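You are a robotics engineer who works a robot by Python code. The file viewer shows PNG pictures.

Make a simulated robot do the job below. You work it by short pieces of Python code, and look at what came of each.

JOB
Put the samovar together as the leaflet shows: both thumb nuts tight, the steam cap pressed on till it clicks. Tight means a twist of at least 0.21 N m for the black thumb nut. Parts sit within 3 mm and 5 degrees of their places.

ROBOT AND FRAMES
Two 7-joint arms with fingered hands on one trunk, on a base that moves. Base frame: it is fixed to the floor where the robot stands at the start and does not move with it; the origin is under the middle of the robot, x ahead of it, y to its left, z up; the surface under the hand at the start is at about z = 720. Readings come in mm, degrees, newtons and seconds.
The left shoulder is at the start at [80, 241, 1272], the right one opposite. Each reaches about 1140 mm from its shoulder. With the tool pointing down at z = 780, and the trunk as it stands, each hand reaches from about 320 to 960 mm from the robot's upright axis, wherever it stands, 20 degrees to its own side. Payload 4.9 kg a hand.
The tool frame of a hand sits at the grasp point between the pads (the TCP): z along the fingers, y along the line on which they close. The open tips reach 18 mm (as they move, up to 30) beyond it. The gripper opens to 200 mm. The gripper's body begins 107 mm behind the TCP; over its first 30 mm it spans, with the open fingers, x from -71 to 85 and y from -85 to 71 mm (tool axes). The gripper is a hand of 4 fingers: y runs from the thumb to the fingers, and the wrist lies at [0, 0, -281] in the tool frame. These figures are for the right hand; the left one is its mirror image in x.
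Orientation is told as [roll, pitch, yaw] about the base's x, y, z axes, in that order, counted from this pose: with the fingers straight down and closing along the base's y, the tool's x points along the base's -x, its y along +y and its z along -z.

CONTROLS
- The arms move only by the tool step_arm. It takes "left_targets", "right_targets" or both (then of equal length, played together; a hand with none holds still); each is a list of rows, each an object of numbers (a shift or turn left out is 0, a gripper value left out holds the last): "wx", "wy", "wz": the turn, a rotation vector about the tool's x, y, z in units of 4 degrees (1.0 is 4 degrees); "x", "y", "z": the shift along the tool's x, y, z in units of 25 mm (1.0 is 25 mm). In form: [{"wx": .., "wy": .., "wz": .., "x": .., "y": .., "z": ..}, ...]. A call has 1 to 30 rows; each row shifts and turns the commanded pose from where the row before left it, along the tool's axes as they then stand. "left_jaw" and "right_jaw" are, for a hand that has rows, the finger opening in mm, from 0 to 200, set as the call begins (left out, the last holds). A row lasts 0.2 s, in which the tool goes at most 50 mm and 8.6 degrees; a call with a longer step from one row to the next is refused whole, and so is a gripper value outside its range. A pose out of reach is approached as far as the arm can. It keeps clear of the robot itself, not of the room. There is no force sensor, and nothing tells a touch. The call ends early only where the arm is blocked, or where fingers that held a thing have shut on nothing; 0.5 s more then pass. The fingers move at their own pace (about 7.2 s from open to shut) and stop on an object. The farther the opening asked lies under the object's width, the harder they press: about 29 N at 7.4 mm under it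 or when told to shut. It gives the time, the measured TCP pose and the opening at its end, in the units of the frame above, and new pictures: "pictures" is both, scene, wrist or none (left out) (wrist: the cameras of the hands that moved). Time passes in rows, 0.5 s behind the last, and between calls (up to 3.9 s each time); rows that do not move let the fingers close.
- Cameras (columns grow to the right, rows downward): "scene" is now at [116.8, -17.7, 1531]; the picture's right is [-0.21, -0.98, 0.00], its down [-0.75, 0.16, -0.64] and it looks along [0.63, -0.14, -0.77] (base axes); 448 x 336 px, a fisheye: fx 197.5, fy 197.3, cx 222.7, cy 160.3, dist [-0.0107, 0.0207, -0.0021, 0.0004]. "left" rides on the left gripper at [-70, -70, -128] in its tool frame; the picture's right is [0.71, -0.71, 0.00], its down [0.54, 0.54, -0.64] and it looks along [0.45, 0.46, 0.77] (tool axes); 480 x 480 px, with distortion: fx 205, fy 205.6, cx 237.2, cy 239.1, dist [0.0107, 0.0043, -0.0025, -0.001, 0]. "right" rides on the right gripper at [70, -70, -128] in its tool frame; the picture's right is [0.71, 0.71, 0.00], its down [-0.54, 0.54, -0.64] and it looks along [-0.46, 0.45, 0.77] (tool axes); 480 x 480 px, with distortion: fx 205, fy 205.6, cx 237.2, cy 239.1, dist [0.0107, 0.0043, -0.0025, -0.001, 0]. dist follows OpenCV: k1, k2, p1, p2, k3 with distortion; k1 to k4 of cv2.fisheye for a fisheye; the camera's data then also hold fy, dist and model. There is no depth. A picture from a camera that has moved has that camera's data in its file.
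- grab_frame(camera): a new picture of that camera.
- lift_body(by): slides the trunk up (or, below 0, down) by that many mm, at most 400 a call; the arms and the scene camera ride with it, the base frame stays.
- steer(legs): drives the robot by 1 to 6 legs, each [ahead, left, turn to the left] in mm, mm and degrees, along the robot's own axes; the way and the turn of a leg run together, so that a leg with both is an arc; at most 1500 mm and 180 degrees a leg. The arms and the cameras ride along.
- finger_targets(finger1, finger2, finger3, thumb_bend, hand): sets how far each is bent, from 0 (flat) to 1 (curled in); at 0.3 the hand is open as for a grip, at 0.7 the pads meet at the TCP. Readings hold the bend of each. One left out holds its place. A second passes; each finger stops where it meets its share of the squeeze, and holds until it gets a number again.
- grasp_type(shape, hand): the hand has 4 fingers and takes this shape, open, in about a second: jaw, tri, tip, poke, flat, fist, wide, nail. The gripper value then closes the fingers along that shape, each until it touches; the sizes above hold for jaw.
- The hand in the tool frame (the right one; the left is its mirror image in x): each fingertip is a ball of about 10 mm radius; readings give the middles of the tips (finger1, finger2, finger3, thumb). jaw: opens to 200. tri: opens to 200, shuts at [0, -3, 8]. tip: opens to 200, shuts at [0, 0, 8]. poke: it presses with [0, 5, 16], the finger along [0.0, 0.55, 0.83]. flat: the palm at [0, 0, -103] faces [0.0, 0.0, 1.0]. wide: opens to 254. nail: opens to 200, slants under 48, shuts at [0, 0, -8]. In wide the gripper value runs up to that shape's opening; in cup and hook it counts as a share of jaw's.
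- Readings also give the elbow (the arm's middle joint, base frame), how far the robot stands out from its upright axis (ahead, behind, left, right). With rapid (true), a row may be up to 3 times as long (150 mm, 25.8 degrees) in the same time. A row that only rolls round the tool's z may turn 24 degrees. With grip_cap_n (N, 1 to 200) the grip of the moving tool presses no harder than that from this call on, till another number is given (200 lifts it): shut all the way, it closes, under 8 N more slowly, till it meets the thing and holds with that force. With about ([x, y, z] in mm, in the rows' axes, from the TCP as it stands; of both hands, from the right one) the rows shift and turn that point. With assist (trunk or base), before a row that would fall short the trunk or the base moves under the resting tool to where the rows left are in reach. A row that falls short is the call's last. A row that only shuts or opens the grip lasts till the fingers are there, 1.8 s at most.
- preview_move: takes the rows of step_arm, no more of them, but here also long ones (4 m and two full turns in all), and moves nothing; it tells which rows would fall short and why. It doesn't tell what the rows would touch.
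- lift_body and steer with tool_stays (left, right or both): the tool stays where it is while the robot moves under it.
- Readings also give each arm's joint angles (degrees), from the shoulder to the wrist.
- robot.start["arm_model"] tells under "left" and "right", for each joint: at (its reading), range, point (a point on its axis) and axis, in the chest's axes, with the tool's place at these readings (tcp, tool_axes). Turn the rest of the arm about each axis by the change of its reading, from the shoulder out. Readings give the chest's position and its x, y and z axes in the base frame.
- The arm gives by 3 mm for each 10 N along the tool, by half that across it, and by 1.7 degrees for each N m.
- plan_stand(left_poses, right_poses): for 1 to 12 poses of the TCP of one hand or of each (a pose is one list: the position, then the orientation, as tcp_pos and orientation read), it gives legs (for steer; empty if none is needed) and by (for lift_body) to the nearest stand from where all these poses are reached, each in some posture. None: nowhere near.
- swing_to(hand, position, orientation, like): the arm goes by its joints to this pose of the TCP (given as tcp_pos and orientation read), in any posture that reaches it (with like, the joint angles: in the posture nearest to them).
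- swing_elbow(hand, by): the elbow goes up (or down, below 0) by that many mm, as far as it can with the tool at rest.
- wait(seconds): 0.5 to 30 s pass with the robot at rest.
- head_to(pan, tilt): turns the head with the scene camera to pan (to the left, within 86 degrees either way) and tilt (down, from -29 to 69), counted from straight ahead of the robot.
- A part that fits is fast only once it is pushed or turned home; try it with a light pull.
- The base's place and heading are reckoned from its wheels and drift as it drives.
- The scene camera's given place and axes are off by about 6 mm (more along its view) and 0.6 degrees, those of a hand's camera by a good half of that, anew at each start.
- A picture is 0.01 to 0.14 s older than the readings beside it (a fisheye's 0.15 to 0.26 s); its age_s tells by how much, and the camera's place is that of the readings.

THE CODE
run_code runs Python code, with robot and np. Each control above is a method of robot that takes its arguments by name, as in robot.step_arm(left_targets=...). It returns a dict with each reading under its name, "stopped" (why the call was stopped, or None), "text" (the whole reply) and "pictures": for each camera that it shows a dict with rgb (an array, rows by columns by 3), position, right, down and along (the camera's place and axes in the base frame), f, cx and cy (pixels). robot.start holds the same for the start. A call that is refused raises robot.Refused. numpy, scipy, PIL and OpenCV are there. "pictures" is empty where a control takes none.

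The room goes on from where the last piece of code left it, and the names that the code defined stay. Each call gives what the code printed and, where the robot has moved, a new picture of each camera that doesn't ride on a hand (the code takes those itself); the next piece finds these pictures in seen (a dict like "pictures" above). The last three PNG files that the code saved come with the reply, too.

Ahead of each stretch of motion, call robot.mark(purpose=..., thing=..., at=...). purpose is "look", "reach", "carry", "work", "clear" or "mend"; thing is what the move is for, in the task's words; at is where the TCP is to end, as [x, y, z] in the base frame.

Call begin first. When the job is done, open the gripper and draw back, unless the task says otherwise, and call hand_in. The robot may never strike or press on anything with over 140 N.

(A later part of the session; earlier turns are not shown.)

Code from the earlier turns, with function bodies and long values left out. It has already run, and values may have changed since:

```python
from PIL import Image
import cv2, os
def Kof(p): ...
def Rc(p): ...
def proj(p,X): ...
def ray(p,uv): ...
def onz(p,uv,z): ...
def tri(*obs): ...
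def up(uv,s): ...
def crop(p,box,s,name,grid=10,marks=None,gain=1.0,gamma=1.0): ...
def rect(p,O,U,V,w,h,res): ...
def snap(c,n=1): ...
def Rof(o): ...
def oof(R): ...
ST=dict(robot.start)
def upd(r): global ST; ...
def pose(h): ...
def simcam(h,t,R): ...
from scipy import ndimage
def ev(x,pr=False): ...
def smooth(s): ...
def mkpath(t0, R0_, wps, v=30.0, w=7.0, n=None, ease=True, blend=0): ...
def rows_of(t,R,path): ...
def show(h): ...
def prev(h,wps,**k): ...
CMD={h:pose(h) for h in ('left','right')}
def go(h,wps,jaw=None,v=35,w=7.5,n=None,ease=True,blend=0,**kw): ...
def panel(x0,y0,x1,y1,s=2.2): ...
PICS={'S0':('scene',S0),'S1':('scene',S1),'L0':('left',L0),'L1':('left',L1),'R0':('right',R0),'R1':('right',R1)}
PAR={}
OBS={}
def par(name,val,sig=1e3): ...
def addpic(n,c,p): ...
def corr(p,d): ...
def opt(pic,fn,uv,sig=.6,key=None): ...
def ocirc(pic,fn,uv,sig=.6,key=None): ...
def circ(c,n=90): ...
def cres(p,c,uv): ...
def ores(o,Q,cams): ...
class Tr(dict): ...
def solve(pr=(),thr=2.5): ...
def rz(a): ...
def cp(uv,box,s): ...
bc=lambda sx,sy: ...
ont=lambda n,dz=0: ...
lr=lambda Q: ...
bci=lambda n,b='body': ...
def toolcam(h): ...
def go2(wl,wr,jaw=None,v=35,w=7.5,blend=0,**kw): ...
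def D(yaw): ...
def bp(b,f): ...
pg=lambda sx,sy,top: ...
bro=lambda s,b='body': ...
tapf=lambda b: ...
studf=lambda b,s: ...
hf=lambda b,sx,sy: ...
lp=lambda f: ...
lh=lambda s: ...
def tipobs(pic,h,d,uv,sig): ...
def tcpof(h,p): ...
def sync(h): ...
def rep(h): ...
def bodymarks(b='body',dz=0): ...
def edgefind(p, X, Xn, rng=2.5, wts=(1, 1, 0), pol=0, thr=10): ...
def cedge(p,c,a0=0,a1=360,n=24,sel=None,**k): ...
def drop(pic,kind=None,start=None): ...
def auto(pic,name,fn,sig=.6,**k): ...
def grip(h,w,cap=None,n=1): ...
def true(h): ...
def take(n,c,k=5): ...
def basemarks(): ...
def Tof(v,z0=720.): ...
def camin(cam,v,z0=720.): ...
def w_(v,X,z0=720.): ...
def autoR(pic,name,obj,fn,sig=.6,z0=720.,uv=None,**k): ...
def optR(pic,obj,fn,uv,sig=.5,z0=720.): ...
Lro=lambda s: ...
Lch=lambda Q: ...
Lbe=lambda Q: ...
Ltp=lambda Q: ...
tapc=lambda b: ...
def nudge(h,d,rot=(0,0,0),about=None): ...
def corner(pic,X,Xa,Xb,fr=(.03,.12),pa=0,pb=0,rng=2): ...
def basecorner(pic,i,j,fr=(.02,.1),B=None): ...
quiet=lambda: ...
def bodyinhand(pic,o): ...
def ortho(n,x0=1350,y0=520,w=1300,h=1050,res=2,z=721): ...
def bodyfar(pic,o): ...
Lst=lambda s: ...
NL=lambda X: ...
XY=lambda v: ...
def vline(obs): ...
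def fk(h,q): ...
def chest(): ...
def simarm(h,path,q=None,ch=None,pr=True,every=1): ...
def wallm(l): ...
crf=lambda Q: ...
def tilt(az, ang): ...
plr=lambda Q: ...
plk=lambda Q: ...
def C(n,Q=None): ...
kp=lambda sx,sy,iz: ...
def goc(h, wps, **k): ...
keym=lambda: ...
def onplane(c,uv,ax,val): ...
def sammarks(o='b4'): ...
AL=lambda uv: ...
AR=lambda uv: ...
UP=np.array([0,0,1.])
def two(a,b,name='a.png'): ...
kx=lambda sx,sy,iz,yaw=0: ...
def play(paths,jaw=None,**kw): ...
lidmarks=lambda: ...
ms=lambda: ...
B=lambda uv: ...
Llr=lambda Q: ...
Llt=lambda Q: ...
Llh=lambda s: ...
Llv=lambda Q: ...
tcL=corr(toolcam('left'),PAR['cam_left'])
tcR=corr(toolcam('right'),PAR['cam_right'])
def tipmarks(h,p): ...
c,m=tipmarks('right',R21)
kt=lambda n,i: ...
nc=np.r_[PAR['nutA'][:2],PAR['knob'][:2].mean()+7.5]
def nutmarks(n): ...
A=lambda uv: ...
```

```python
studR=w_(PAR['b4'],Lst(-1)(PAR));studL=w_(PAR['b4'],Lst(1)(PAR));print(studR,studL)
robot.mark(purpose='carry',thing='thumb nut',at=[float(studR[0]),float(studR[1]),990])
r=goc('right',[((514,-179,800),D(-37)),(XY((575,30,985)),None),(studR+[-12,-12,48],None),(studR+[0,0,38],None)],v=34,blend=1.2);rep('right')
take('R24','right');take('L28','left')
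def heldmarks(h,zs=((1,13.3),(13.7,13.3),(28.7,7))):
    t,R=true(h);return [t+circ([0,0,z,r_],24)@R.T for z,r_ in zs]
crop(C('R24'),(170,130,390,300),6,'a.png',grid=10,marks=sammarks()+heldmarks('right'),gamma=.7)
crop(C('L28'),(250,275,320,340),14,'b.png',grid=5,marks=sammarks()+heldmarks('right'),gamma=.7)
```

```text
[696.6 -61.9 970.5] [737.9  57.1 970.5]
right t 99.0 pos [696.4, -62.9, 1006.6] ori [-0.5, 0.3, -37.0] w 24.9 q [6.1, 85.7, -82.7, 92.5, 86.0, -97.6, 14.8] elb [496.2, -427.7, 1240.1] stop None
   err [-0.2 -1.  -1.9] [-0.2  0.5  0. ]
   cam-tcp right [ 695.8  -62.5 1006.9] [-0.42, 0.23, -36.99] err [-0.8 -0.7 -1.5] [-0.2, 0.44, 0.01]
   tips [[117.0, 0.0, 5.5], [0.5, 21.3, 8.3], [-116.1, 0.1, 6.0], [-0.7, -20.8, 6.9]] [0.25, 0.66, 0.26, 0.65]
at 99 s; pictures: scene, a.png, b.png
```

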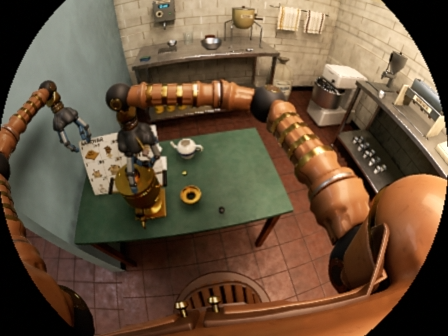

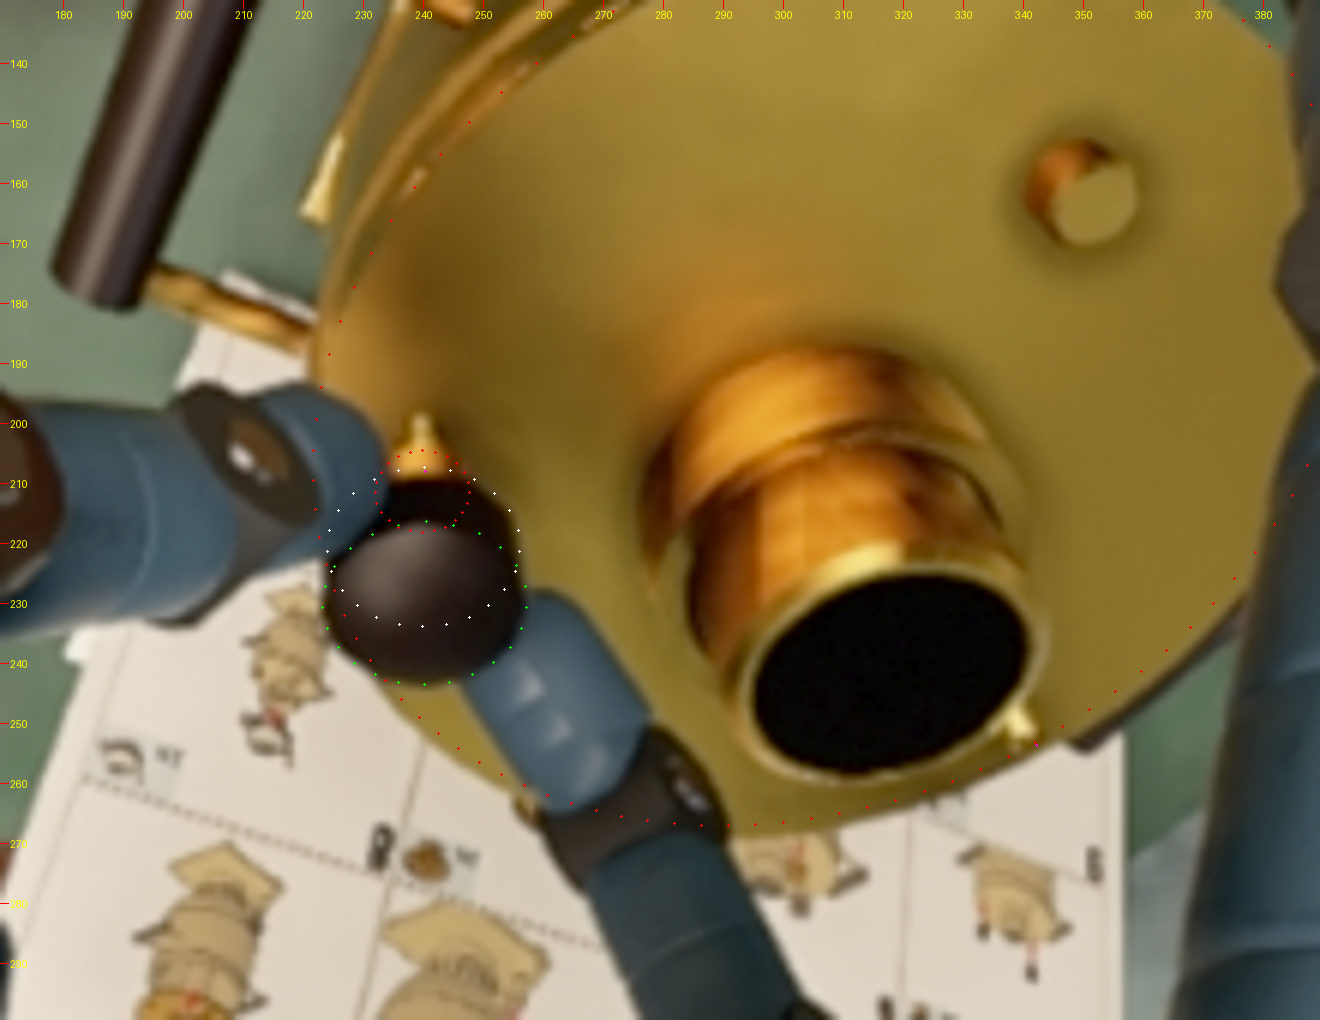

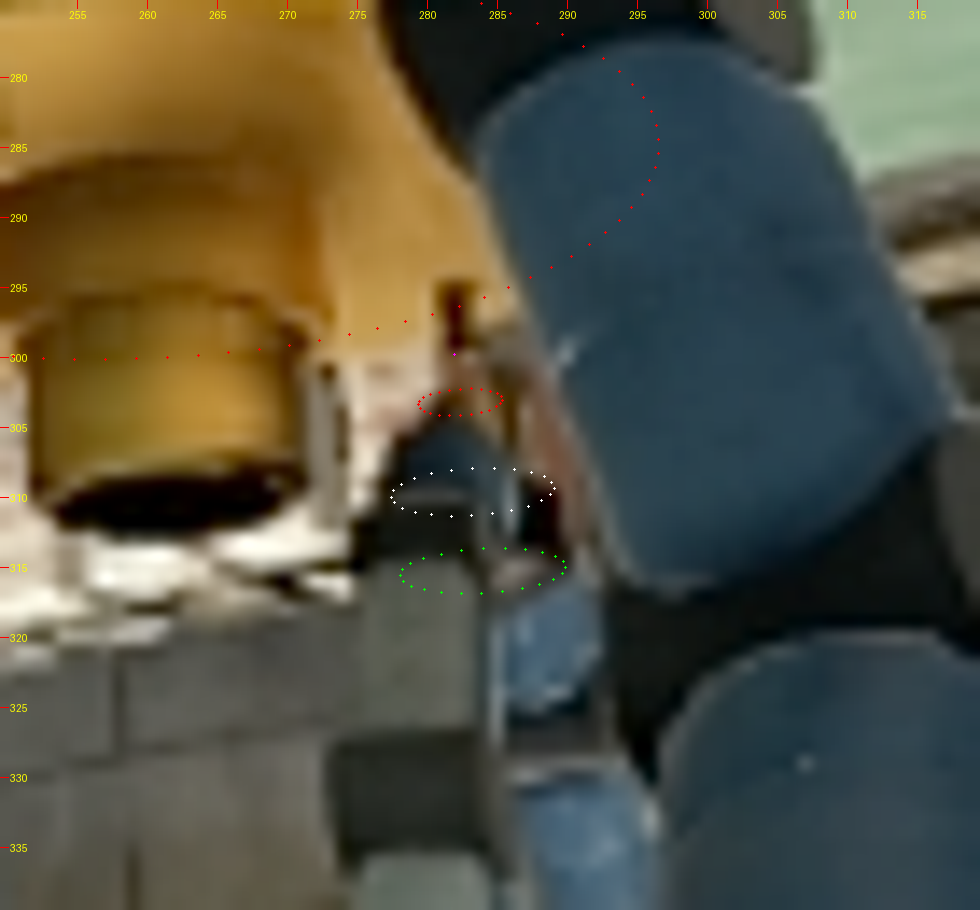

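```python
A=lambda uv:cp(uv,(170,130),6)
par('l2',[700.3,3.5,955,0,0,-19.1],np.array([50,50,50,.1,.1,10]))
OBS['l2z']=('f',None,lambda Q:(Q['l2'][2]-720+Q['zt'][0])-(Q['b4'][2]-720+Q['brim'][0]),None,.4)
OBS['l2xy']=('f',None,lambda Q:np.r_[Q['l2'][:2]-Q['b4'][:2],Q['l2'][5]-Q['b4'][5]],None,.6)
optR('R24','l2',Llv,A((1095,203)),.5);optR('L26','l2',Llv,cp((196,773),(130,70),5),.7)
autoR('R24','ch','b4',Lch,pol=1,n=12,rng=3.5)
solve()
autoR('R24','ch','b4',Lch,pol=1,n=12)
autoR('R24','lr','l2',Llr,n=36,rng=2,pol=-1,sel=lambda u,v:u>360 and (v>232 or v<150))
autoR('L26','lr','l2',Llr,pol=-1,n=36,rng=2.5,sel=lambda u,v:(115<v<160) or (232<v<255))
solve(['b4','l2','stud','pic_R24','knob','shank'])
t,R=tcpof('right',corr(R24,PAR['pic_R24']));studR=w_(PAR['b4'],Lst(-1)(PAR));nb=t+R@[0,0,28.7];print(nb,studR,studR-nb)
crop(C('R24'),(220,188,262,248),18,'a.png',grid=5,marks=[circ([*studR[:2],958.5,3],12),circ([*studR,3],12),circ([*nb,7],24)],gamma=.7)
```

```text
R24 ch 12 [-0.1  0.2  0.8  1.2  1.1  1.   0.7  0.5 -0.7 -0.4 -0.5 -0.5]
 res ('L21', 'a', 'lt') [-0.4  0.  -0.2  0.   0.2  0.1 -0.7  1.8 -0.3 -0.4 -0.3  1.7]
rms 0.52
R24 ch 12 [ 0.  -0.   0.3  0.4  0.1  0.1  0.2  0.5 -0.2  0.2  0.4  0.2]
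R24 lr 4 [-0.8 -0.8  0.6  0.3]
L26 lr 11 [-0.7  0.  -0.3  0.1  0.2  0.  -0.5 -0.7 -0.7 -0.8 -0.8]
 res ('L21', 'a', 'lt') [-0.4  0.1 -0.2  0.   0.2  0.1 -0.7  1.8 -0.3 -0.4 -0.3  1.7]
rms 0.52
b4 [700.4, 3.43, 781.55, -0.0, 0.01, -19.16] +- [0.36, 0.37, 0.42, 0.02, 0.02, 0.15]
l2 [700.23, 3.26, 955.51, 0.0, -0.01, -18.99] +- [0.38, 0.43, 0.59, 0.1, 0.1, 0.39]
stud [17.92, 62.94, 909.0] +- [0.16, 0.17, 0.92]
pic_R24 [0.33, 0.11, -0.36, -0.0, -0.03, -0.01] +- [0.4, 0.37, 0.47, 0.07, 0.08, 0.08]
knob [746.88, 735.28, 13.38] +- [1.36, 1.55, 0.19]
shank [7.4] +- [0.72]
[695.4 -62.2 978.6] [696.7 -61.9 970.5] [ 1.3  0.3 -8. ]
at 99 s; pictures: a.png
```

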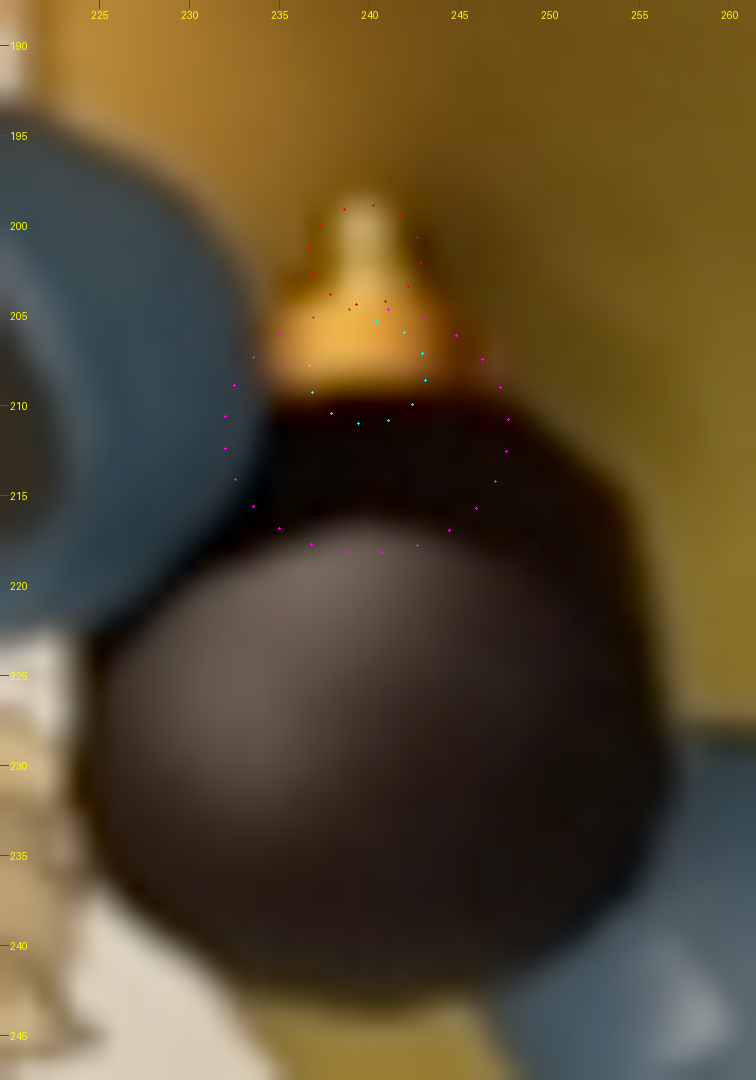

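```python
d=np.r_[(studR-nb)[:2],0]
r=play({'right':[nudge('right',d*a-UP*dz,np.array([.15,-.3,0])*a,nb) for a,dz in((.8,2.5),(1,5.5),(1,8.5),(1,11.5),(1,14))]});rep('right')
def nutview(nR,nL,stud,name='a.png'):
    u,v=proj(C(nL),stud)[0]
    two(crop(C(nR),(205,185,285,265),10,None,grid=5,marks=[circ([*stud[:2],958.5,7.4],16)]+heldmarks('right')[:1],gamma=.7),crop(C(nL),(u-20,v-15,u+20,v+35),16,None,grid=5,marks=[circ([*stud[:2],958.5,7.4],16),circ([*stud[:2],958.5+27.3,13.3],16)],gamma=.7),name)
take('R25','right');take('L29','left');nutview('R25','L29',studR)
```

```text
right t 100.3 pos [697.6, -61.3, 993.9] ori [0.2, 0.0, -36.7] w 25.1 q [6.3, 84.6, -83.3, 92.7, 84.6, -96.5, 14.2] elb [495.5, -426.5, 1231.0] stop None
   err [-0.2  0.3 -0.6] [0.  0.2 0.3]
   cam-tcp right [697.6 -61.3 993.7] [0.22, 0.04, -36.65] err [-0.2  0.3 -0.8] [0.05, 0.2, 0.35]
   tips [[117.0, 0.0, 5.5], [-0.1, 20.7, 7.5], [-116.1, 0.1, 6.0], [-0.7, -20.8, 6.9]] [0.25, 0.66, 0.26, 0.65]
at 100 s; pictures: scene, a.png
```

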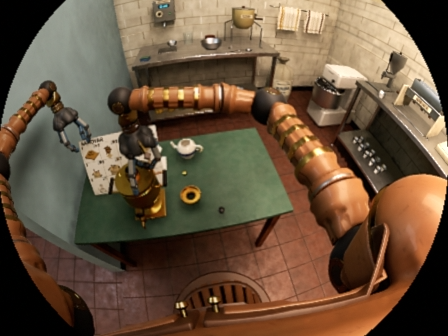

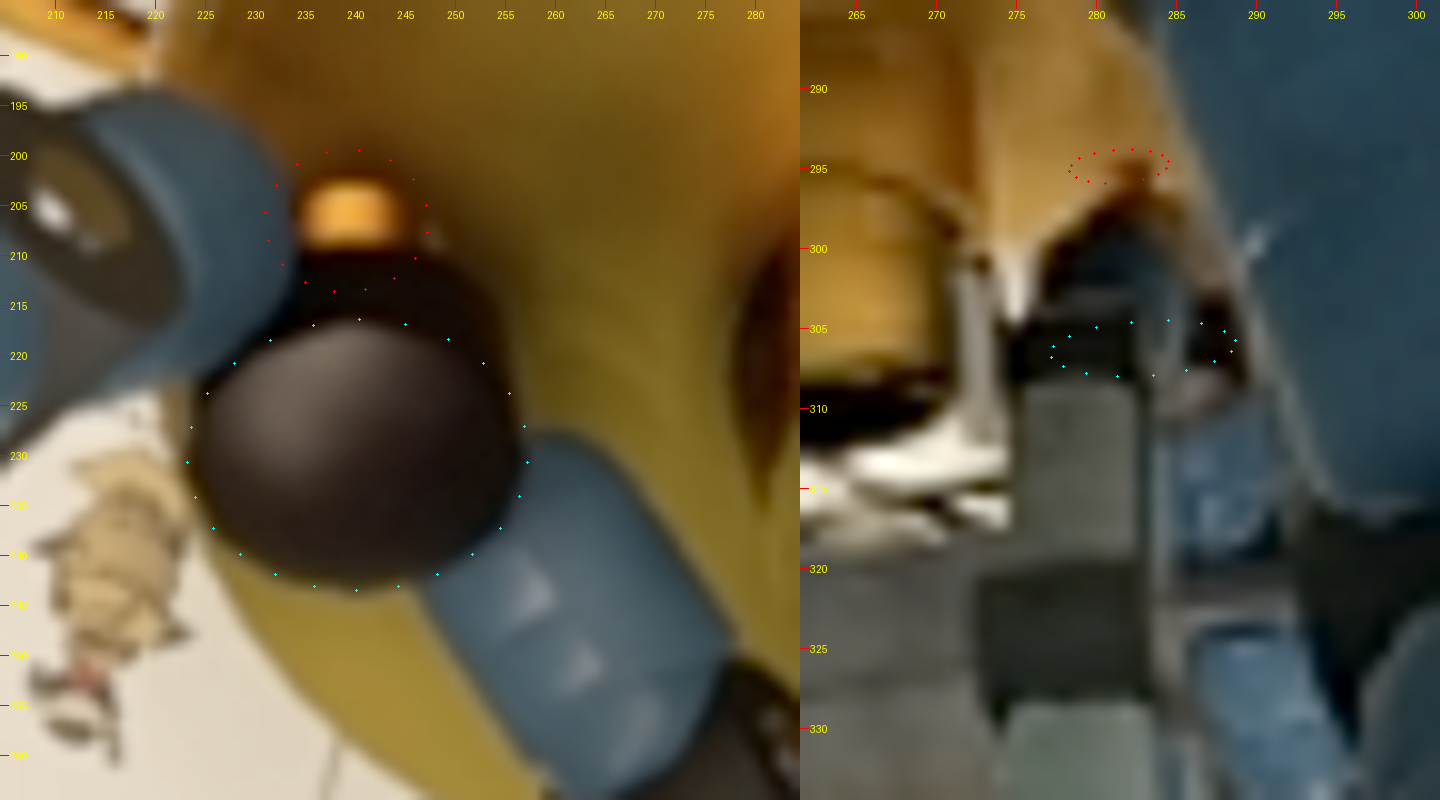

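```python
r=play({'right':[nudge('right',-UP*dz) for dz in(2,4,5.5)]});rep('right')
take('R26','right');take('L30','left');nutview('R26','L30',studR)
```

```text
right t 101.2 pos [698.0, -62.1, 989.8] ori [0.2, 0.0, -36.7] w 25.3 q [6.4, 84.4, -83.5, 92.8, 84.3, -96.4, 14.3] elb [494.7, -423.8, 1231.5] stop None
   err [ 0.2 -0.5  0.8] [0.  0.2 0.3]
   cam-tcp right [697.7 -62.3 990.3] [0.19, -0.02, -36.7] err [-0.1 -0.7  1.3] [-0.01, 0.17, 0.3]
   tips [[115.6, -0.2, 6.2], [-0.1, 20.7, 7.5], [-116.1, 0.1, 6.0], [0.1, -21.3, 7.4]] [0.26, 0.66, 0.26, 0.65]
at 101 s; pictures: scene, a.png
```

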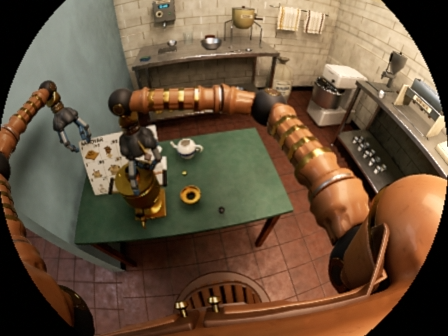

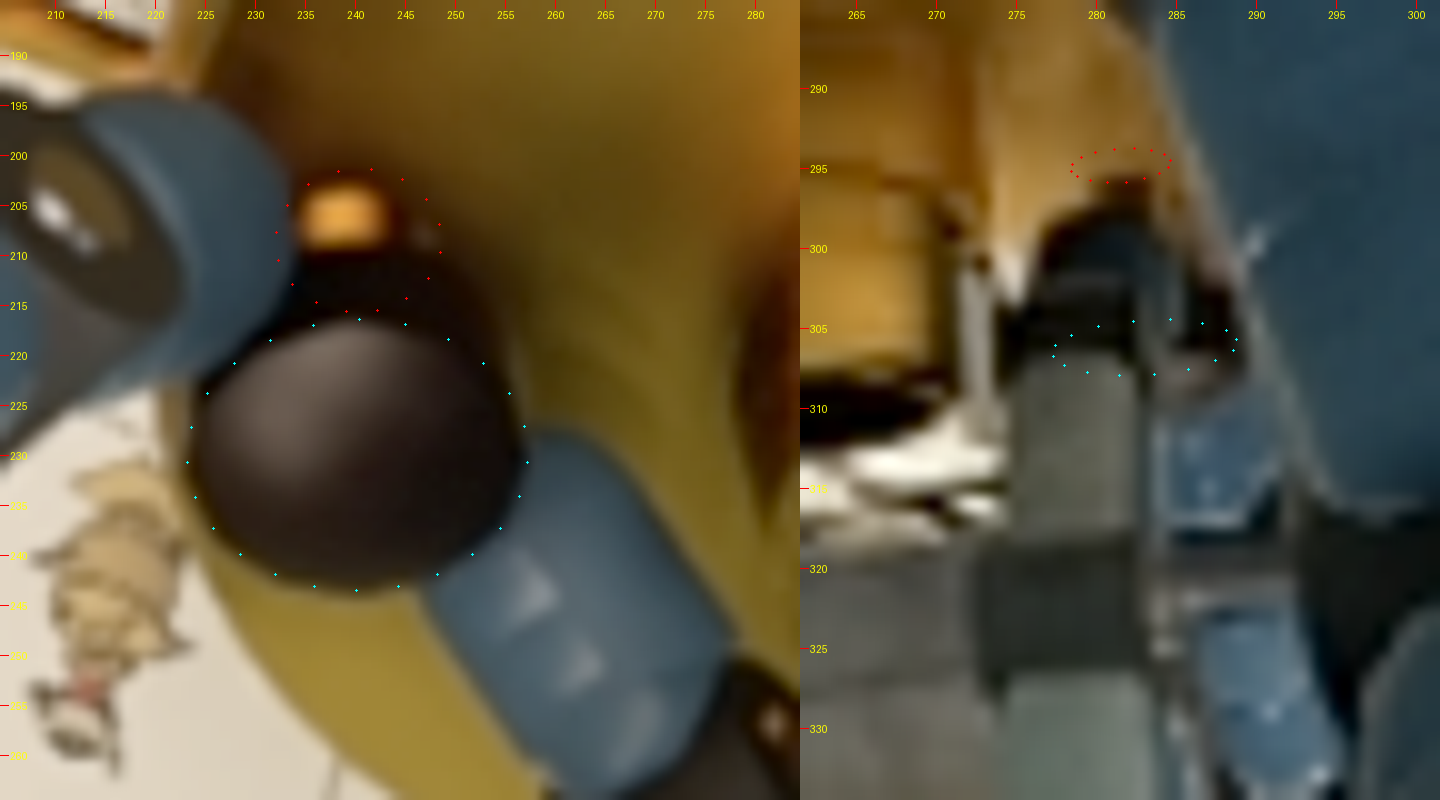

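```python
robot.mark(purpose='work',thing='thumb nut',at=[float(studR[0]),float(studR[1]),987])
def ft(h='right',**k):
    r=upd(robot.finger_targets(hand=h,**k));print('ft t',ST['time_s'],ST[h+'_fingertips'],ST[h+'_bend'],ST[h+'_gripper_width'],r['stopped']);return r
r=ft(finger1=0,finger3=0)
def roll(h,deg,dz=0,step=18,d=(0,0,0),**kw):
    t,R=CMD[h];n=int(np.ceil(abs(deg)/step));sp=np.ones(n+1 if n>2 else n)
    if n>2: sp[0]=sp[-1]=.5
    s=np.cumsum(sp)/sp.sum()
    return play({h:[(t+R[:,2]*dz*a+np.array(d)*a,R@rz(deg*a)) for a in s]},**kw)
try:
    r=roll('right',110)
except robot.Refused as e: print(e)
rep('right')
take('R27','right');take('L31','left');nutview('R27','L31',studR)
```

```text
ft t 102.2 [[127.4, -0.3, -1.0], [-0.1, 20.7, 7.5], [-125.5, -0.3, 0.6], [0.1, -21.3, 7.4]] [0.19, 0.66, 0.19, 0.65] 114.0 None
right t 104.3 pos [697.9, -62.1, 989.5] ori [-0.1, 0.2, -147.0] w 115.7 q [5.9, 80.5, -79.9, 92.8, 80.5, -100.1, 124.0] elb [495.1, -424.9, 1203.1] stop None
   err [ 0.1 -0.5  0.5] [0.  0.2 0. ]
   cam-tcp right [698.2 -62.  990.3] [-0.08, 0.19, -146.95] err [ 0.4 -0.4  1.3] [0.02, 0.18, 0.05]
   tips [[129.5, -1.0, -2.6], [-0.1, 20.7, 7.5], [-127.8, -0.6, -0.6], [0.0, -20.9, 6.4]] [0.17, 0.66, 0.18, 0.65]
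at 104 s; pictures: scene, a.png
```

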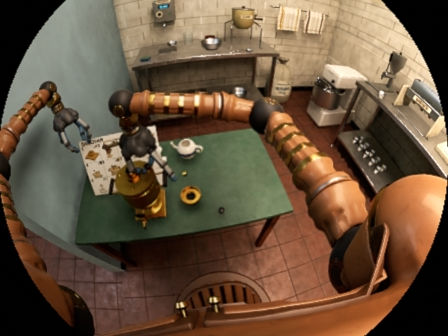

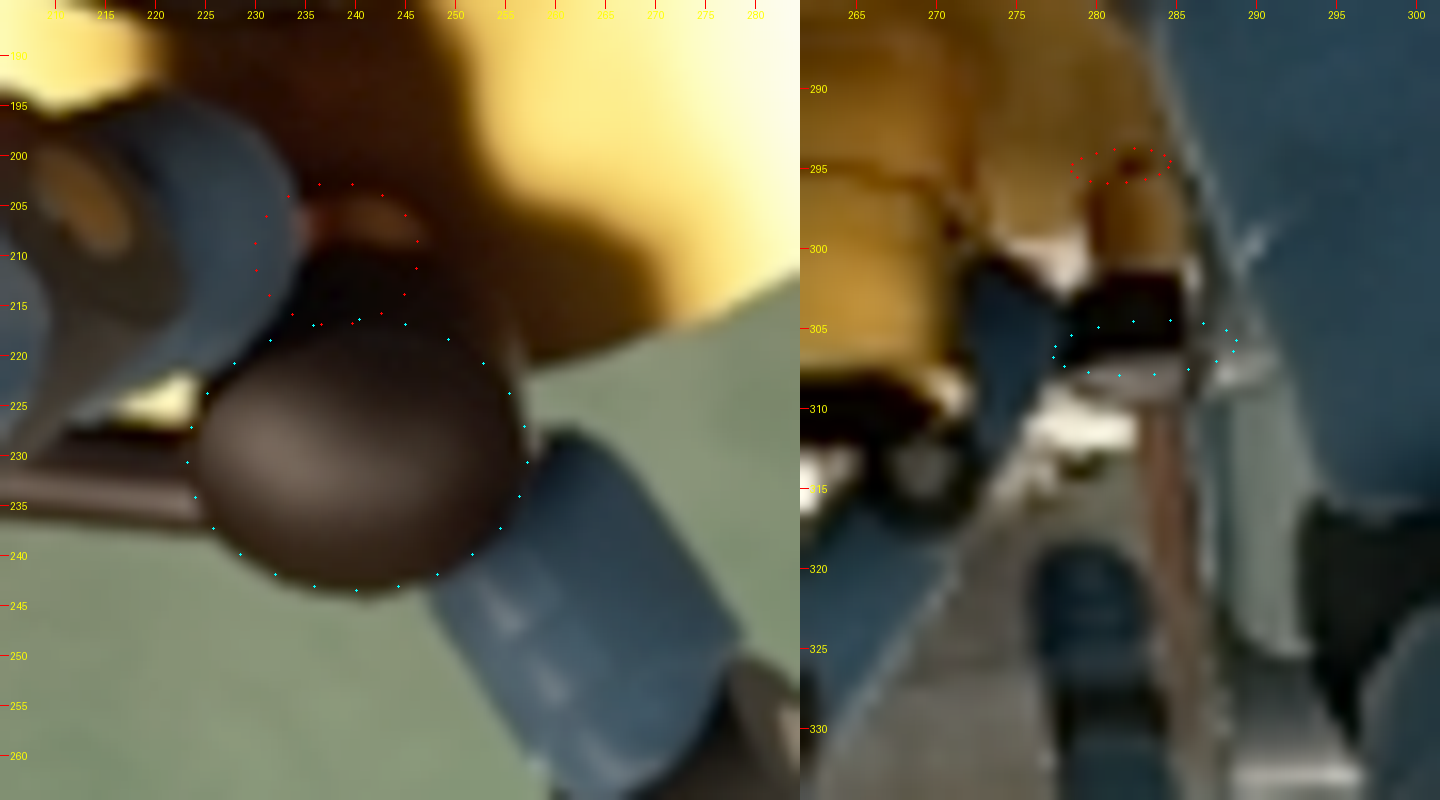

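```python
def rollpath(h,deg,dz=0,step=22,d=(0,0,0),lead=1):
    t,R=CMD[h];n=int(np.ceil(abs(deg)/step));sp=np.ones(n+1 if n>2 else n)
    if n>2: sp[0]=sp[-1]=.5
    s=np.r_[np.zeros(lead),np.cumsum(sp)/sp.sum()]
    return [(t+R[:,2]*dz*a+np.array(d)*a,R@rz(deg*a)) for a in s]
def shift_of(a,b,box):
    x0,y0,x1,y1=box;g=lambda p:cv2.cvtColor(p['rgb'],cv2.COLOR_RGB2GRAY)[y0:y1,x0:x1].astype(np.float32)
    M=np.eye(2,3,dtype=np.float32)
    try: cc,M=cv2.findTransformECC(g(a),g(b),M,cv2.MOTION_TRANSLATION,(3,60,1e-5),None,3)
    except Exception as e: return None
    return np.round(M[:,2].astype(float),2).tolist()
def moved(p,ref=None):
    ref=ref or L27
    print('  samovar px shift: corners',shift_of(ref,p,(252,184,268,198)),shift_of(ref,p,(214,208,230,224)),shift_of(ref,p,(280,210,295,225)),'handle',shift_of(ref,p,(226,242,244,258)),'floor ref',shift_of(ref,p,(142,222,160,245)))
r=play({'right':rollpath('right',-112)},jaw={'right':36},grip_cap_n=200);rep('right')
R28=snap('right',3);L32=snap('left',3);moved(L32)
r=play({'right':rollpath('right',112,dz=.3,step=19)},jaw={'right':22.5});rep('right')
take('R29','right');take('L33','left');nutview('R29','L33',studR);moved(L33)
crop(R28,(205,185,285,265),8,'b.png',gamma=.6)
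```

```text
right t 107.9 pos [697.4, -61.2, 987.4] ori [0.2, -0.3, -35.0] w 36.7 q [6.4, 84.0, -83.9, 93.1, 83.6, -96.2, 12.6] elb [492.5, -425.7, 1230.2] stop None
   err [-0.4  0.4 -1.6] [-0.2 -0.1  0. ]
   cam-tcp right [698.  -61.3 988. ] [0.14, -0.34, -34.91] err [ 0.2  0.3 -1. ] [-0.23, -0.06, 0.08]
   tips [[146.4, 0.0, -13.3], [-0.8, 27.0, 8.5], [-146.1, -0.5, -12.5], [-0.1, -26.8, 7.9]] [0.0, 0.63, 0.0, 0.63]
  samovar px shift: corners [0.12, -0.14] [0.54, -0.26] [-0.06, 0.06] handle [0.01, 0.17] floor ref [-0.01, -0.07]
right t 111.2 pos [697.6, -60.9, 987.2] ori [0.2, 0.1, -146.8] w 26.4 q [5.8, 80.3, -80.1, 92.9, 80.2, -100.1, 124.0] elb [490.8, -422.4, 1207.7] stop None
   err [-0.2  0.7 -1.5] [-0.3  0.1  0.2]
   cam-tcp right [697.9 -61.1 987.9] [0.19, 0.08, -146.82] err [ 0.1  0.5 -0.8] [-0.27, 0.13, 0.18]
   tips [[124.0, 0.5, 3.4], [0.3, 21.0, 6.7], [-116.6, 0.5, 6.5], [0.3, -21.8, 7.2]] [0.19, 0.66, 0.26, 0.65]
  samovar px shift: corners [0.2, 0.01] [0.02, 0.02] [0.08, 0.09] handle [-0.18, 0.26] floor ref [0.02, -0.14]
at 111 s; pictures: scene, a.png, b.png
```

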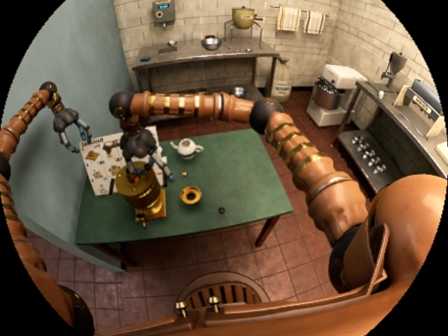

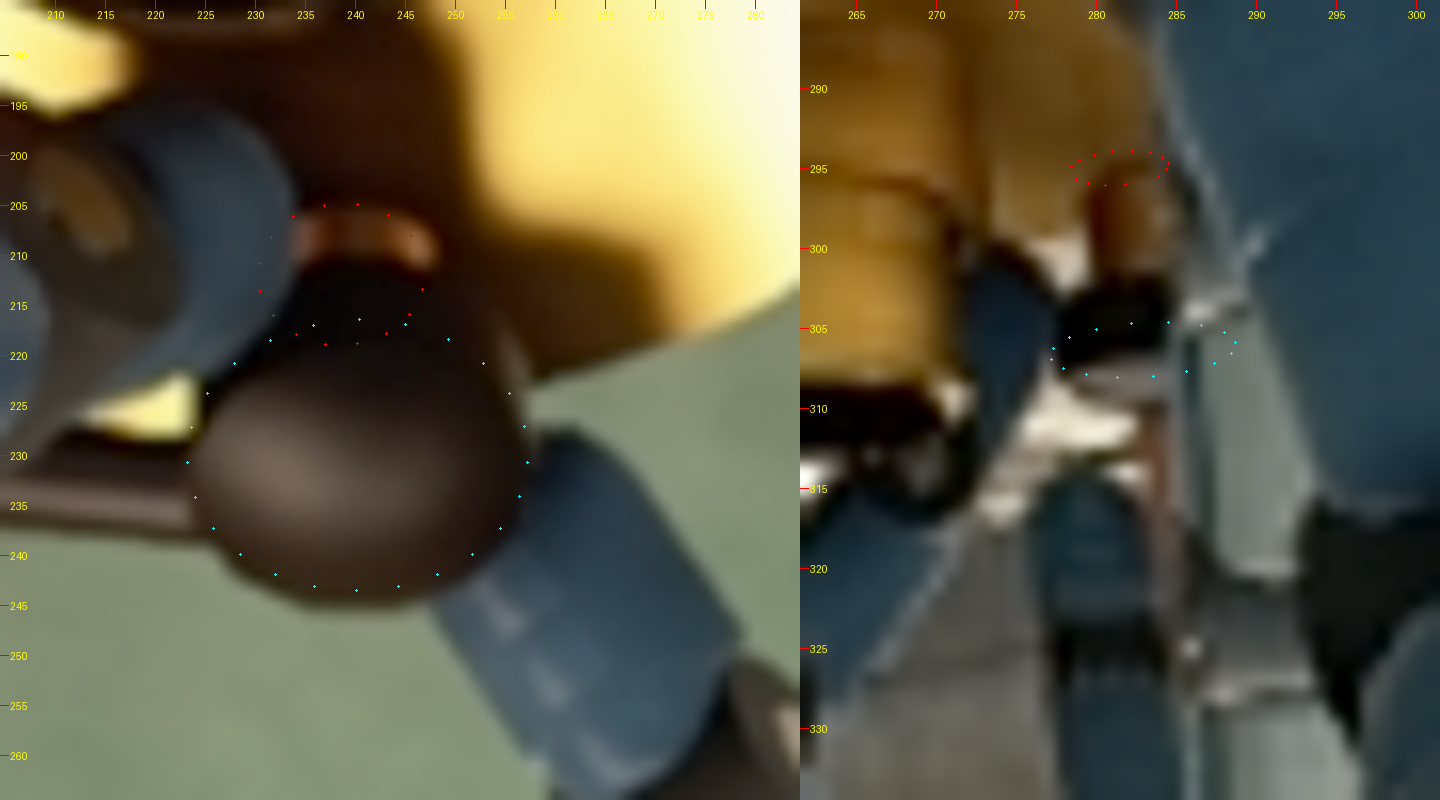

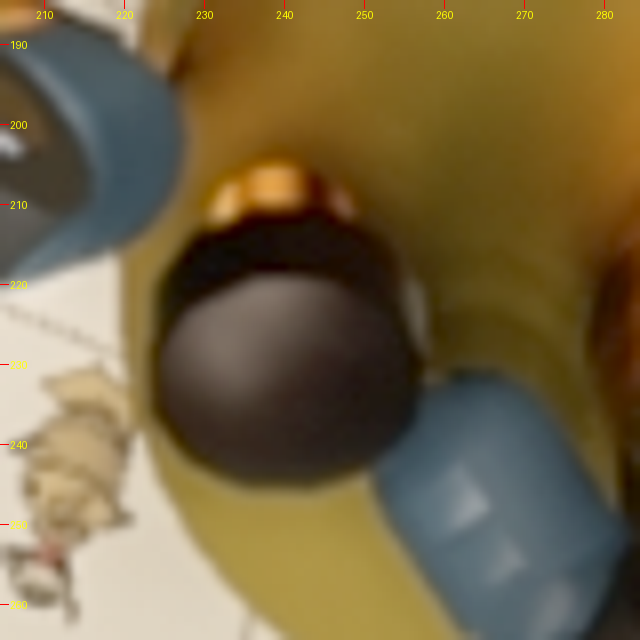

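```python
def stroke(k,deg=112,w=22.5,dz=0):
    r=play({'right':rollpath('right',-deg)},jaw={'right':35});a=snap('right',3);b=snap('left',3);globals()['Ro%d'%k]=a;globals()['Lo%d'%k]=b
    r=play({'right':rollpath('right',deg,dz=dz,step=19)},jaw={'right':w});rep('right')
    take('Rs%d'%k,'right');take('Ls%d'%k,'left');moved(PICS['Ls%d'%k][1])
stroke(3);nutview('Rs3','Ls3',studR)
Image.fromarray(np.hstack([np.array(crop(p,(215,195,265,255),10,None,gamma=.5)) for p in(R28,Ro3)])).save('b.png')
```

```text
right t 114.4 pos [697.1, -60.4, 987.9] ori [0.1, -0.3, -35.1] w 35.5 q [6.3, 83.9, -83.8, 92.9, 83.6, -96.3, 12.7] elb [492.8, -427.4, 1230.8] stop None
   err [-0.7  1.2 -0.8] [-0.2 -0.  -0.1]
right t 116.8 pos [696.8, -61.9, 987.7] ori [0.2, 0.1, -147.1] w 28.8 q [5.9, 80.8, -80.3, 92.9, 80.6, -99.9, 124.3] elb [493.5, -420.4, 1208.4] stop None
   err [-1.  -0.3 -1. ] [-0.3  0.1 -0.1]
   cam-tcp right [697.7 -62.  987.2] [0.22, 0.09, -147.13] err [-0.  -0.4 -1.5] [-0.28, 0.11, -0.13]
   tips [[115.8, -0.2, 5.8], [1.0, 20.1, 6.2], [-127.5, 0.4, 1.2], [0.1, -19.4, 7.0]] [0.26, 0.67, 0.16, 0.64]
  samovar px shift: corners [0.2, -0.01] [-0.0, 0.13] [-0.06, 0.05] handle [0.05, 0.27] floor ref [0.03, -0.14]
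at 117 s; pictures: scene, a.png, b.png
```

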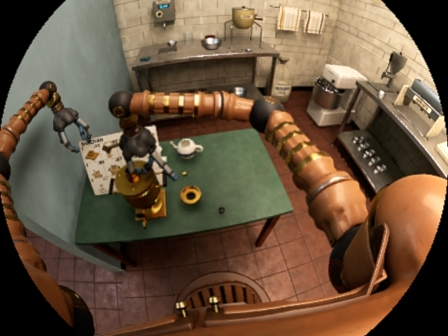

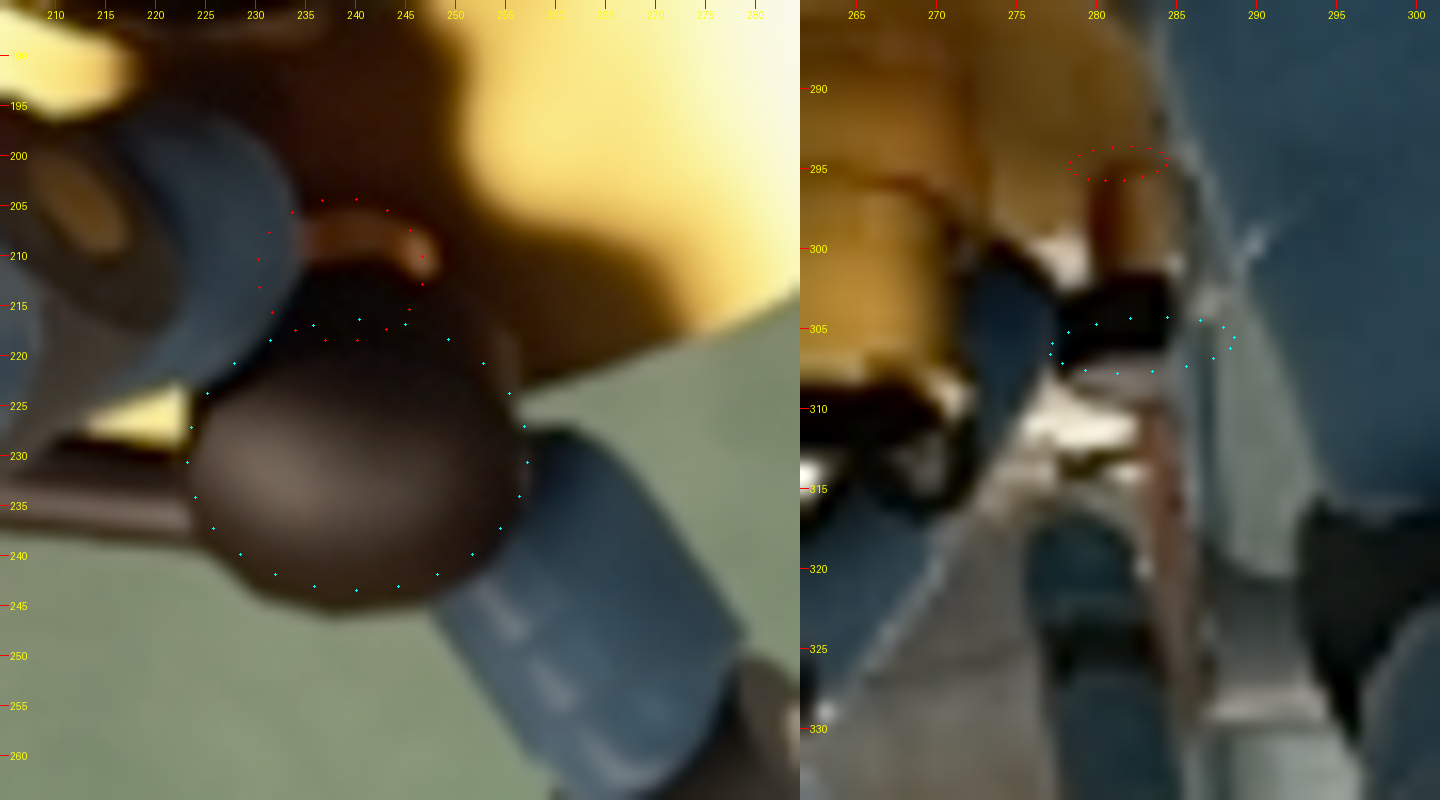

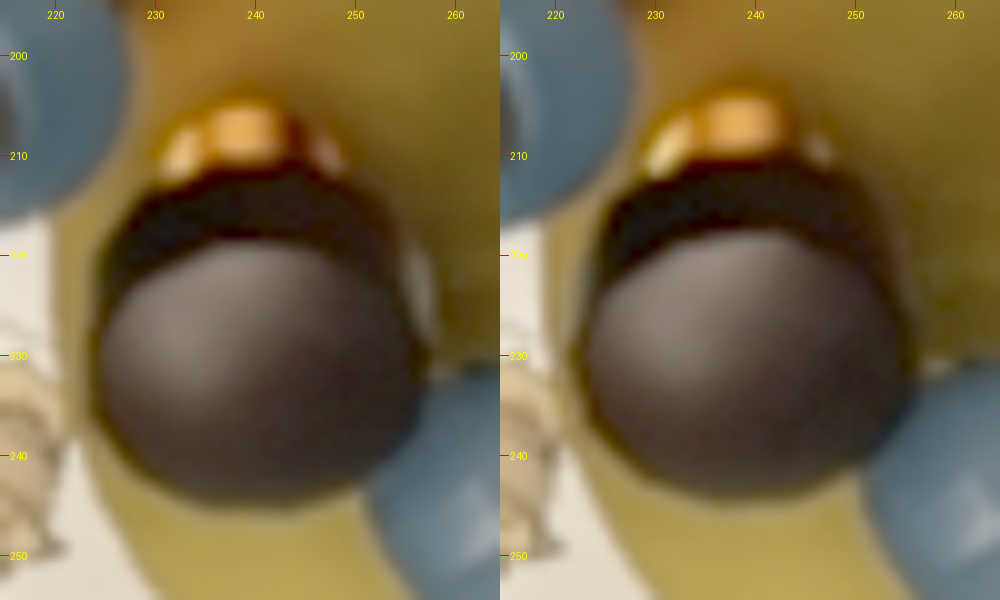

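```python
def knobphase(p,c0,sel=None,N=12,rng=2.5,cam=None,verbose=False):
    cam=cam or corr(p,PAR['cam_right']);c=np.array([c0[0],c0[1],c0[2],13.3])
    az=np.degrees(np.arctan2(*(c[:2]-cam['position'][:2])[::-1]))
    for it in range(3):
        uv=np.vstack([cedge(cam,c,az+a0,az+a1,int(abs(a1-a0)/2),rng=rng if it==0 else 1.3,pol=po,thr=2,wts=(1,1,.5)) for a0,a1,po in sel])
        X=onz(cam,uv,c[2]);th=np.arctan2(X[:,1]-c[1],X[:,0]-c[0]);rr=np.hypot(X[:,0]-c[0],X[:,1]-c[1])
        near=(np.cos(th-np.radians(az))<-.3)*1.
        A_=np.c_[np.ones(len(th)),np.cos(th),np.sin(th),np.cos(N*th),np.sin(N*th),np.cos(2*th),np.sin(2*th),near]
        w=np.ones(len(th))
        for j in range(5):
            k=np.linalg.solve(A_.T@(A_*w[:,None])+np.diag([0,0,0,0,0,.3,.3,.3]),A_.T@(rr*w));e=rr-A_@k;w=1/(1+(e/.25)**2)
        c[0]+=k[1];c[1]+=k[2];c[3]=k[0]
    ph=np.degrees(np.arctan2(k[4],k[3]))/N%(360/N)
    return round(float(ph),1),round(float(np.hypot(k[3],k[4])),2),round(float(e.std()),2),c.round(1).tolist()
print(proj(corr(R28,PAR['cam_right']),[studR+[0,0,18]+13.3*np.array([np.cos(a),np.sin(a),0]) for a in np.radians([10,55,100])]))
SELo=[(-90,35,1),(130,230,-1)]
for N in(8,10,11,12,14): print(N,knobphase(R28,studR+[0,0,18],SELo,N),knobphase(Ro3,studR+[0,0,18],SELo,N))
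print('start',knobphase(R26,studR+[0,0,18],[(-90,15,1),(140,220,-1)]))
for p in(R27,R29,Rs3): print('end',knobphase(p,studR+[0,0,18],[(-60,22,1)]))
```

```text
[[239.8 242.6]
 [251.6 239. ]
 [257.2 229.7]]
8 (36.3, 0.36, 0.53, [683.4, -38.8, 988.5, 40.7]) (27.7, 0.01, 0.39, [697.8, -62.4, 988.5, 15.1])
10 (19.0, 0.66, 0.44, [690.7, -48.8, 988.5, 28.5]) (7.3, 0.08, 0.37, [699.0, -61.9, 988.5, 14.4])
11 (19.9, 0.31, 0.55, [694.9, -54.1, 988.5, 22.3]) (2.1, 0.12, 0.37, [699.1, -62.0, 988.5, 14.3])
12 (8.1, 0.21, 0.52, [696.6, -54.3, 988.5, 20.7]) (29.6, 0.14, 0.37, [699.0, -61.9, 988.5, 14.4])
14 (13.3, 0.12, 0.14, [698.3, -60.5, 988.5, 14.8]) (8.5, 0.14, 0.35, [699.1, -62.1, 988.5, 14.2])
start (9.9, 0.16, 0.15, [698.6, -62.4, 988.5, 13.5])
end (24.9, 0.12, 0.12, [697.7, -62.9, 988.5, 13.6])
end (1.5, 0.16, 0.05, [698.1, -62.0, 988.5, 13.6])
end (12.1, 0.15, 0.07, [697.6, -62.8, 988.5, 13.5])
at 117 s; pictures: none, as the robot has not moved
```

```python
def unroll(p,c,cam=None,r0=9,r1=18):
    cam=cam or corr(p,PAR['cam_right']);th,rr=np.meshgrid(np.radians(np.arange(-180,180,.25)),np.arange(r1,r0,-.05))
    X=np.stack([c[0]+rr*np.cos(th),c[1]+rr*np.sin(th),rr*0+c[2]],-1).reshape(-1,3);uv=proj(cam,X).reshape(*th.shape,2)
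    a=np.stack([ndimage.map_coordinates(p['rgb'][...,k].astype(float),[uv[...,1],uv[...,0]],order=3) for k in range(3)],-1)
    a=(255*np.clip(a/160,0,1)**.5).astype(np.uint8);a[:8,::120]=(255,0,0);return a
c0=[698.6,-62.2,988.5]
Image.fromarray(np.vstack([unroll(R22,np.r_[PAR['nutA'][:2],747])]+[unroll(p,c0) for p in(R26,R28,Ro3,R27,R29,Rs3)])).save('a.png')
```

```text
at 117 s; pictures: a.png
```

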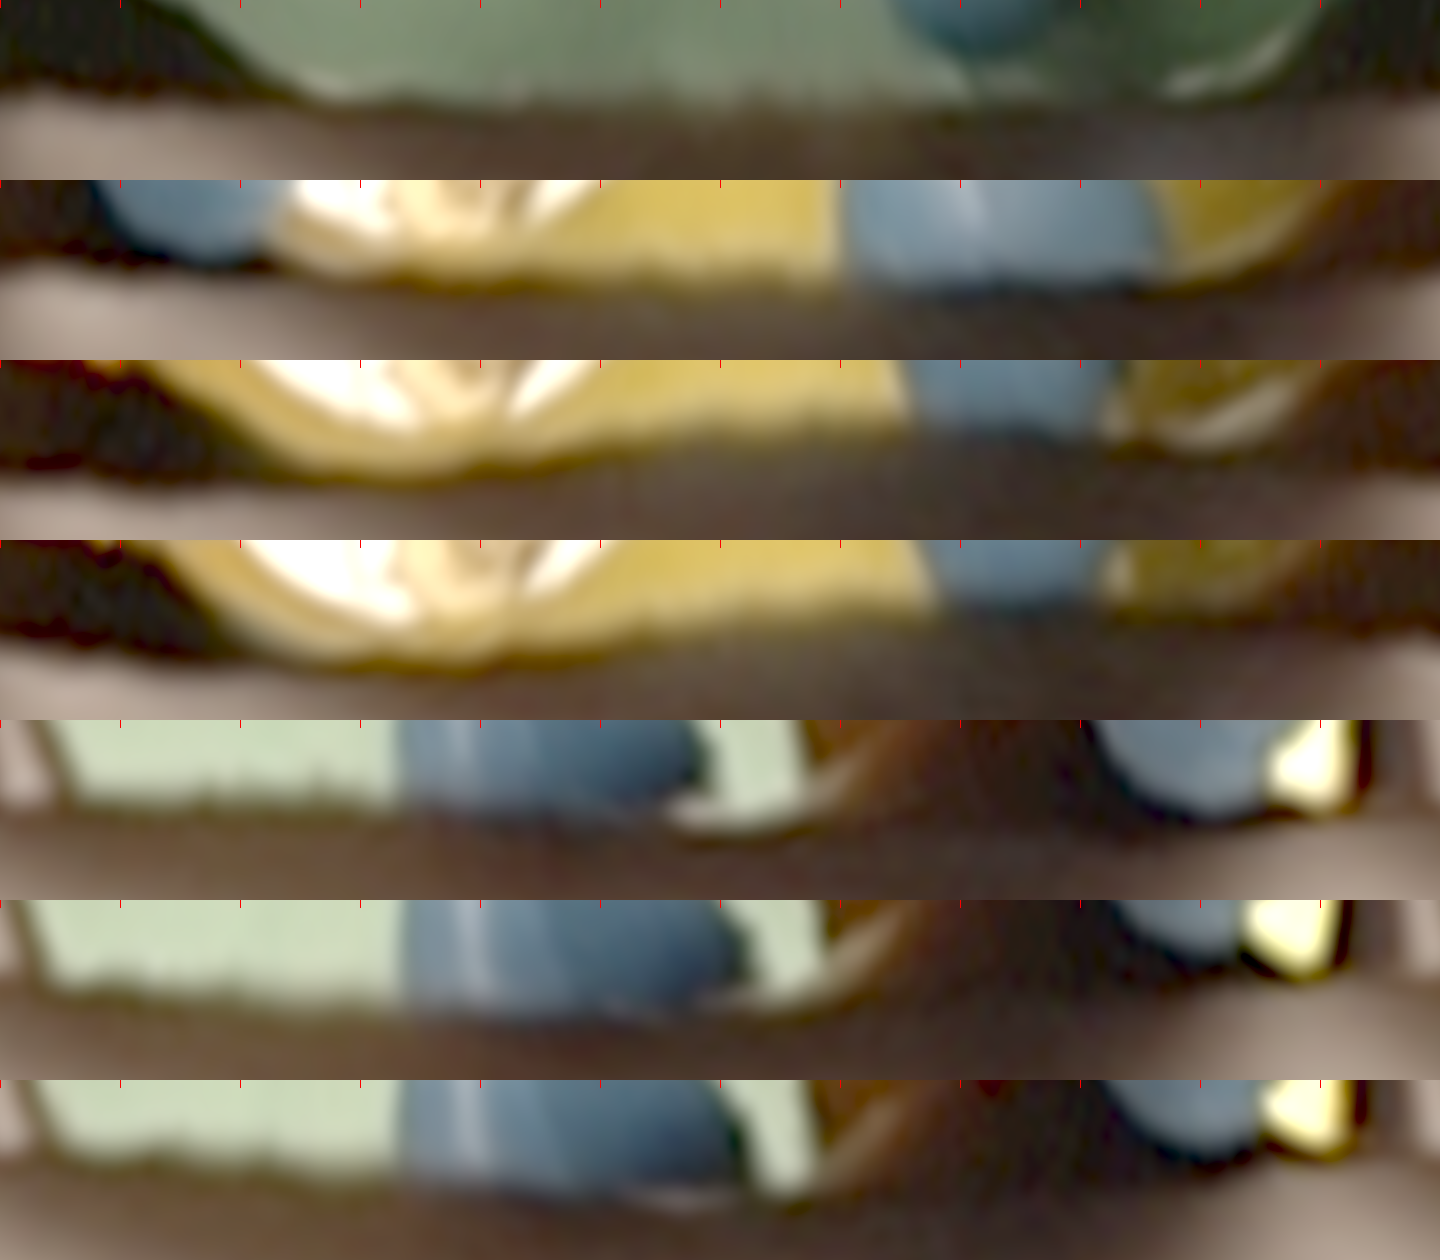

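```python
def stroke(k,deg=112,w=22.5,dz=1.2,upz=1.2,stud=None):
    r=play({'right':rollpath('right',-deg,dz=-upz)},jaw={'right':35});a=snap('right',3);b=snap('left',3);globals()['Ro%d'%k]=a;globals()['Lo%d'%k]=b
    t,R=CMD['right'];p=rollpath('right',deg,step=19);p=[p[0]]+[(t+R[:,2]*dz,Q) for _,Q in p[1:]]
    r=play({'right':p},jaw={'right':w});rep('right')
    take('Rs%d'%k,'right');take('Ls%d'%k,'left');moved(PICS['Ls%d'%k][1]);print('phase',knobphase(PICS['Rs%d'%k][1],studR+[0,0,18],[(-60,22,1)]))
stroke(4,upz=1.5);nutview('Rs4','Ls4',studR)
```

```text
right t 119.5 pos [696.2, -62.1, 990.8] ori [0.1, -0.1, -34.7] w 35.1 q [6.4, 84.2, -83.7, 93.0, 84.1, -96.3, 12.4] elb [493.5, -423.4, 1231.4] stop None
   err [-1.5 -0.5  0.6] [-0.1  0.2  0.3]
right t 122.1 pos [696.2, -60.5, 989.0] ori [0.0, 0.2, -147.0] w 25.8 q [6.0, 81.0, -80.5, 92.9, 80.9, -99.5, 124.2] elb [492.9, -425.8, 1211.1] stop None
   err [-1.6  1.1  0. ] [-0.   0.1  0. ]
   cam-tcp right [697.1 -61.3 990.2] [0.03, 0.15, -147.02] err [-0.6  0.3  1.2] [-0.09, 0.16, -0.02]
   tips [[116.1, 0.4, 7.5], [0.6, 20.6, 7.3], [-116.9, 0.2, 7.2], [0.2, -21.2, 6.9]] [0.26, 0.66, 0.26, 0.65]
  samovar px shift: corners [0.03, 0.04] [0.06, 0.11] [-0.09, 0.02] handle [0.05, 0.03] floor ref [-0.09, -0.01]
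phase (23.4, 0.2, 0.18, [696.5, -62.3, 988.5, 13.9])
at 122 s; pictures: scene, a.png
```

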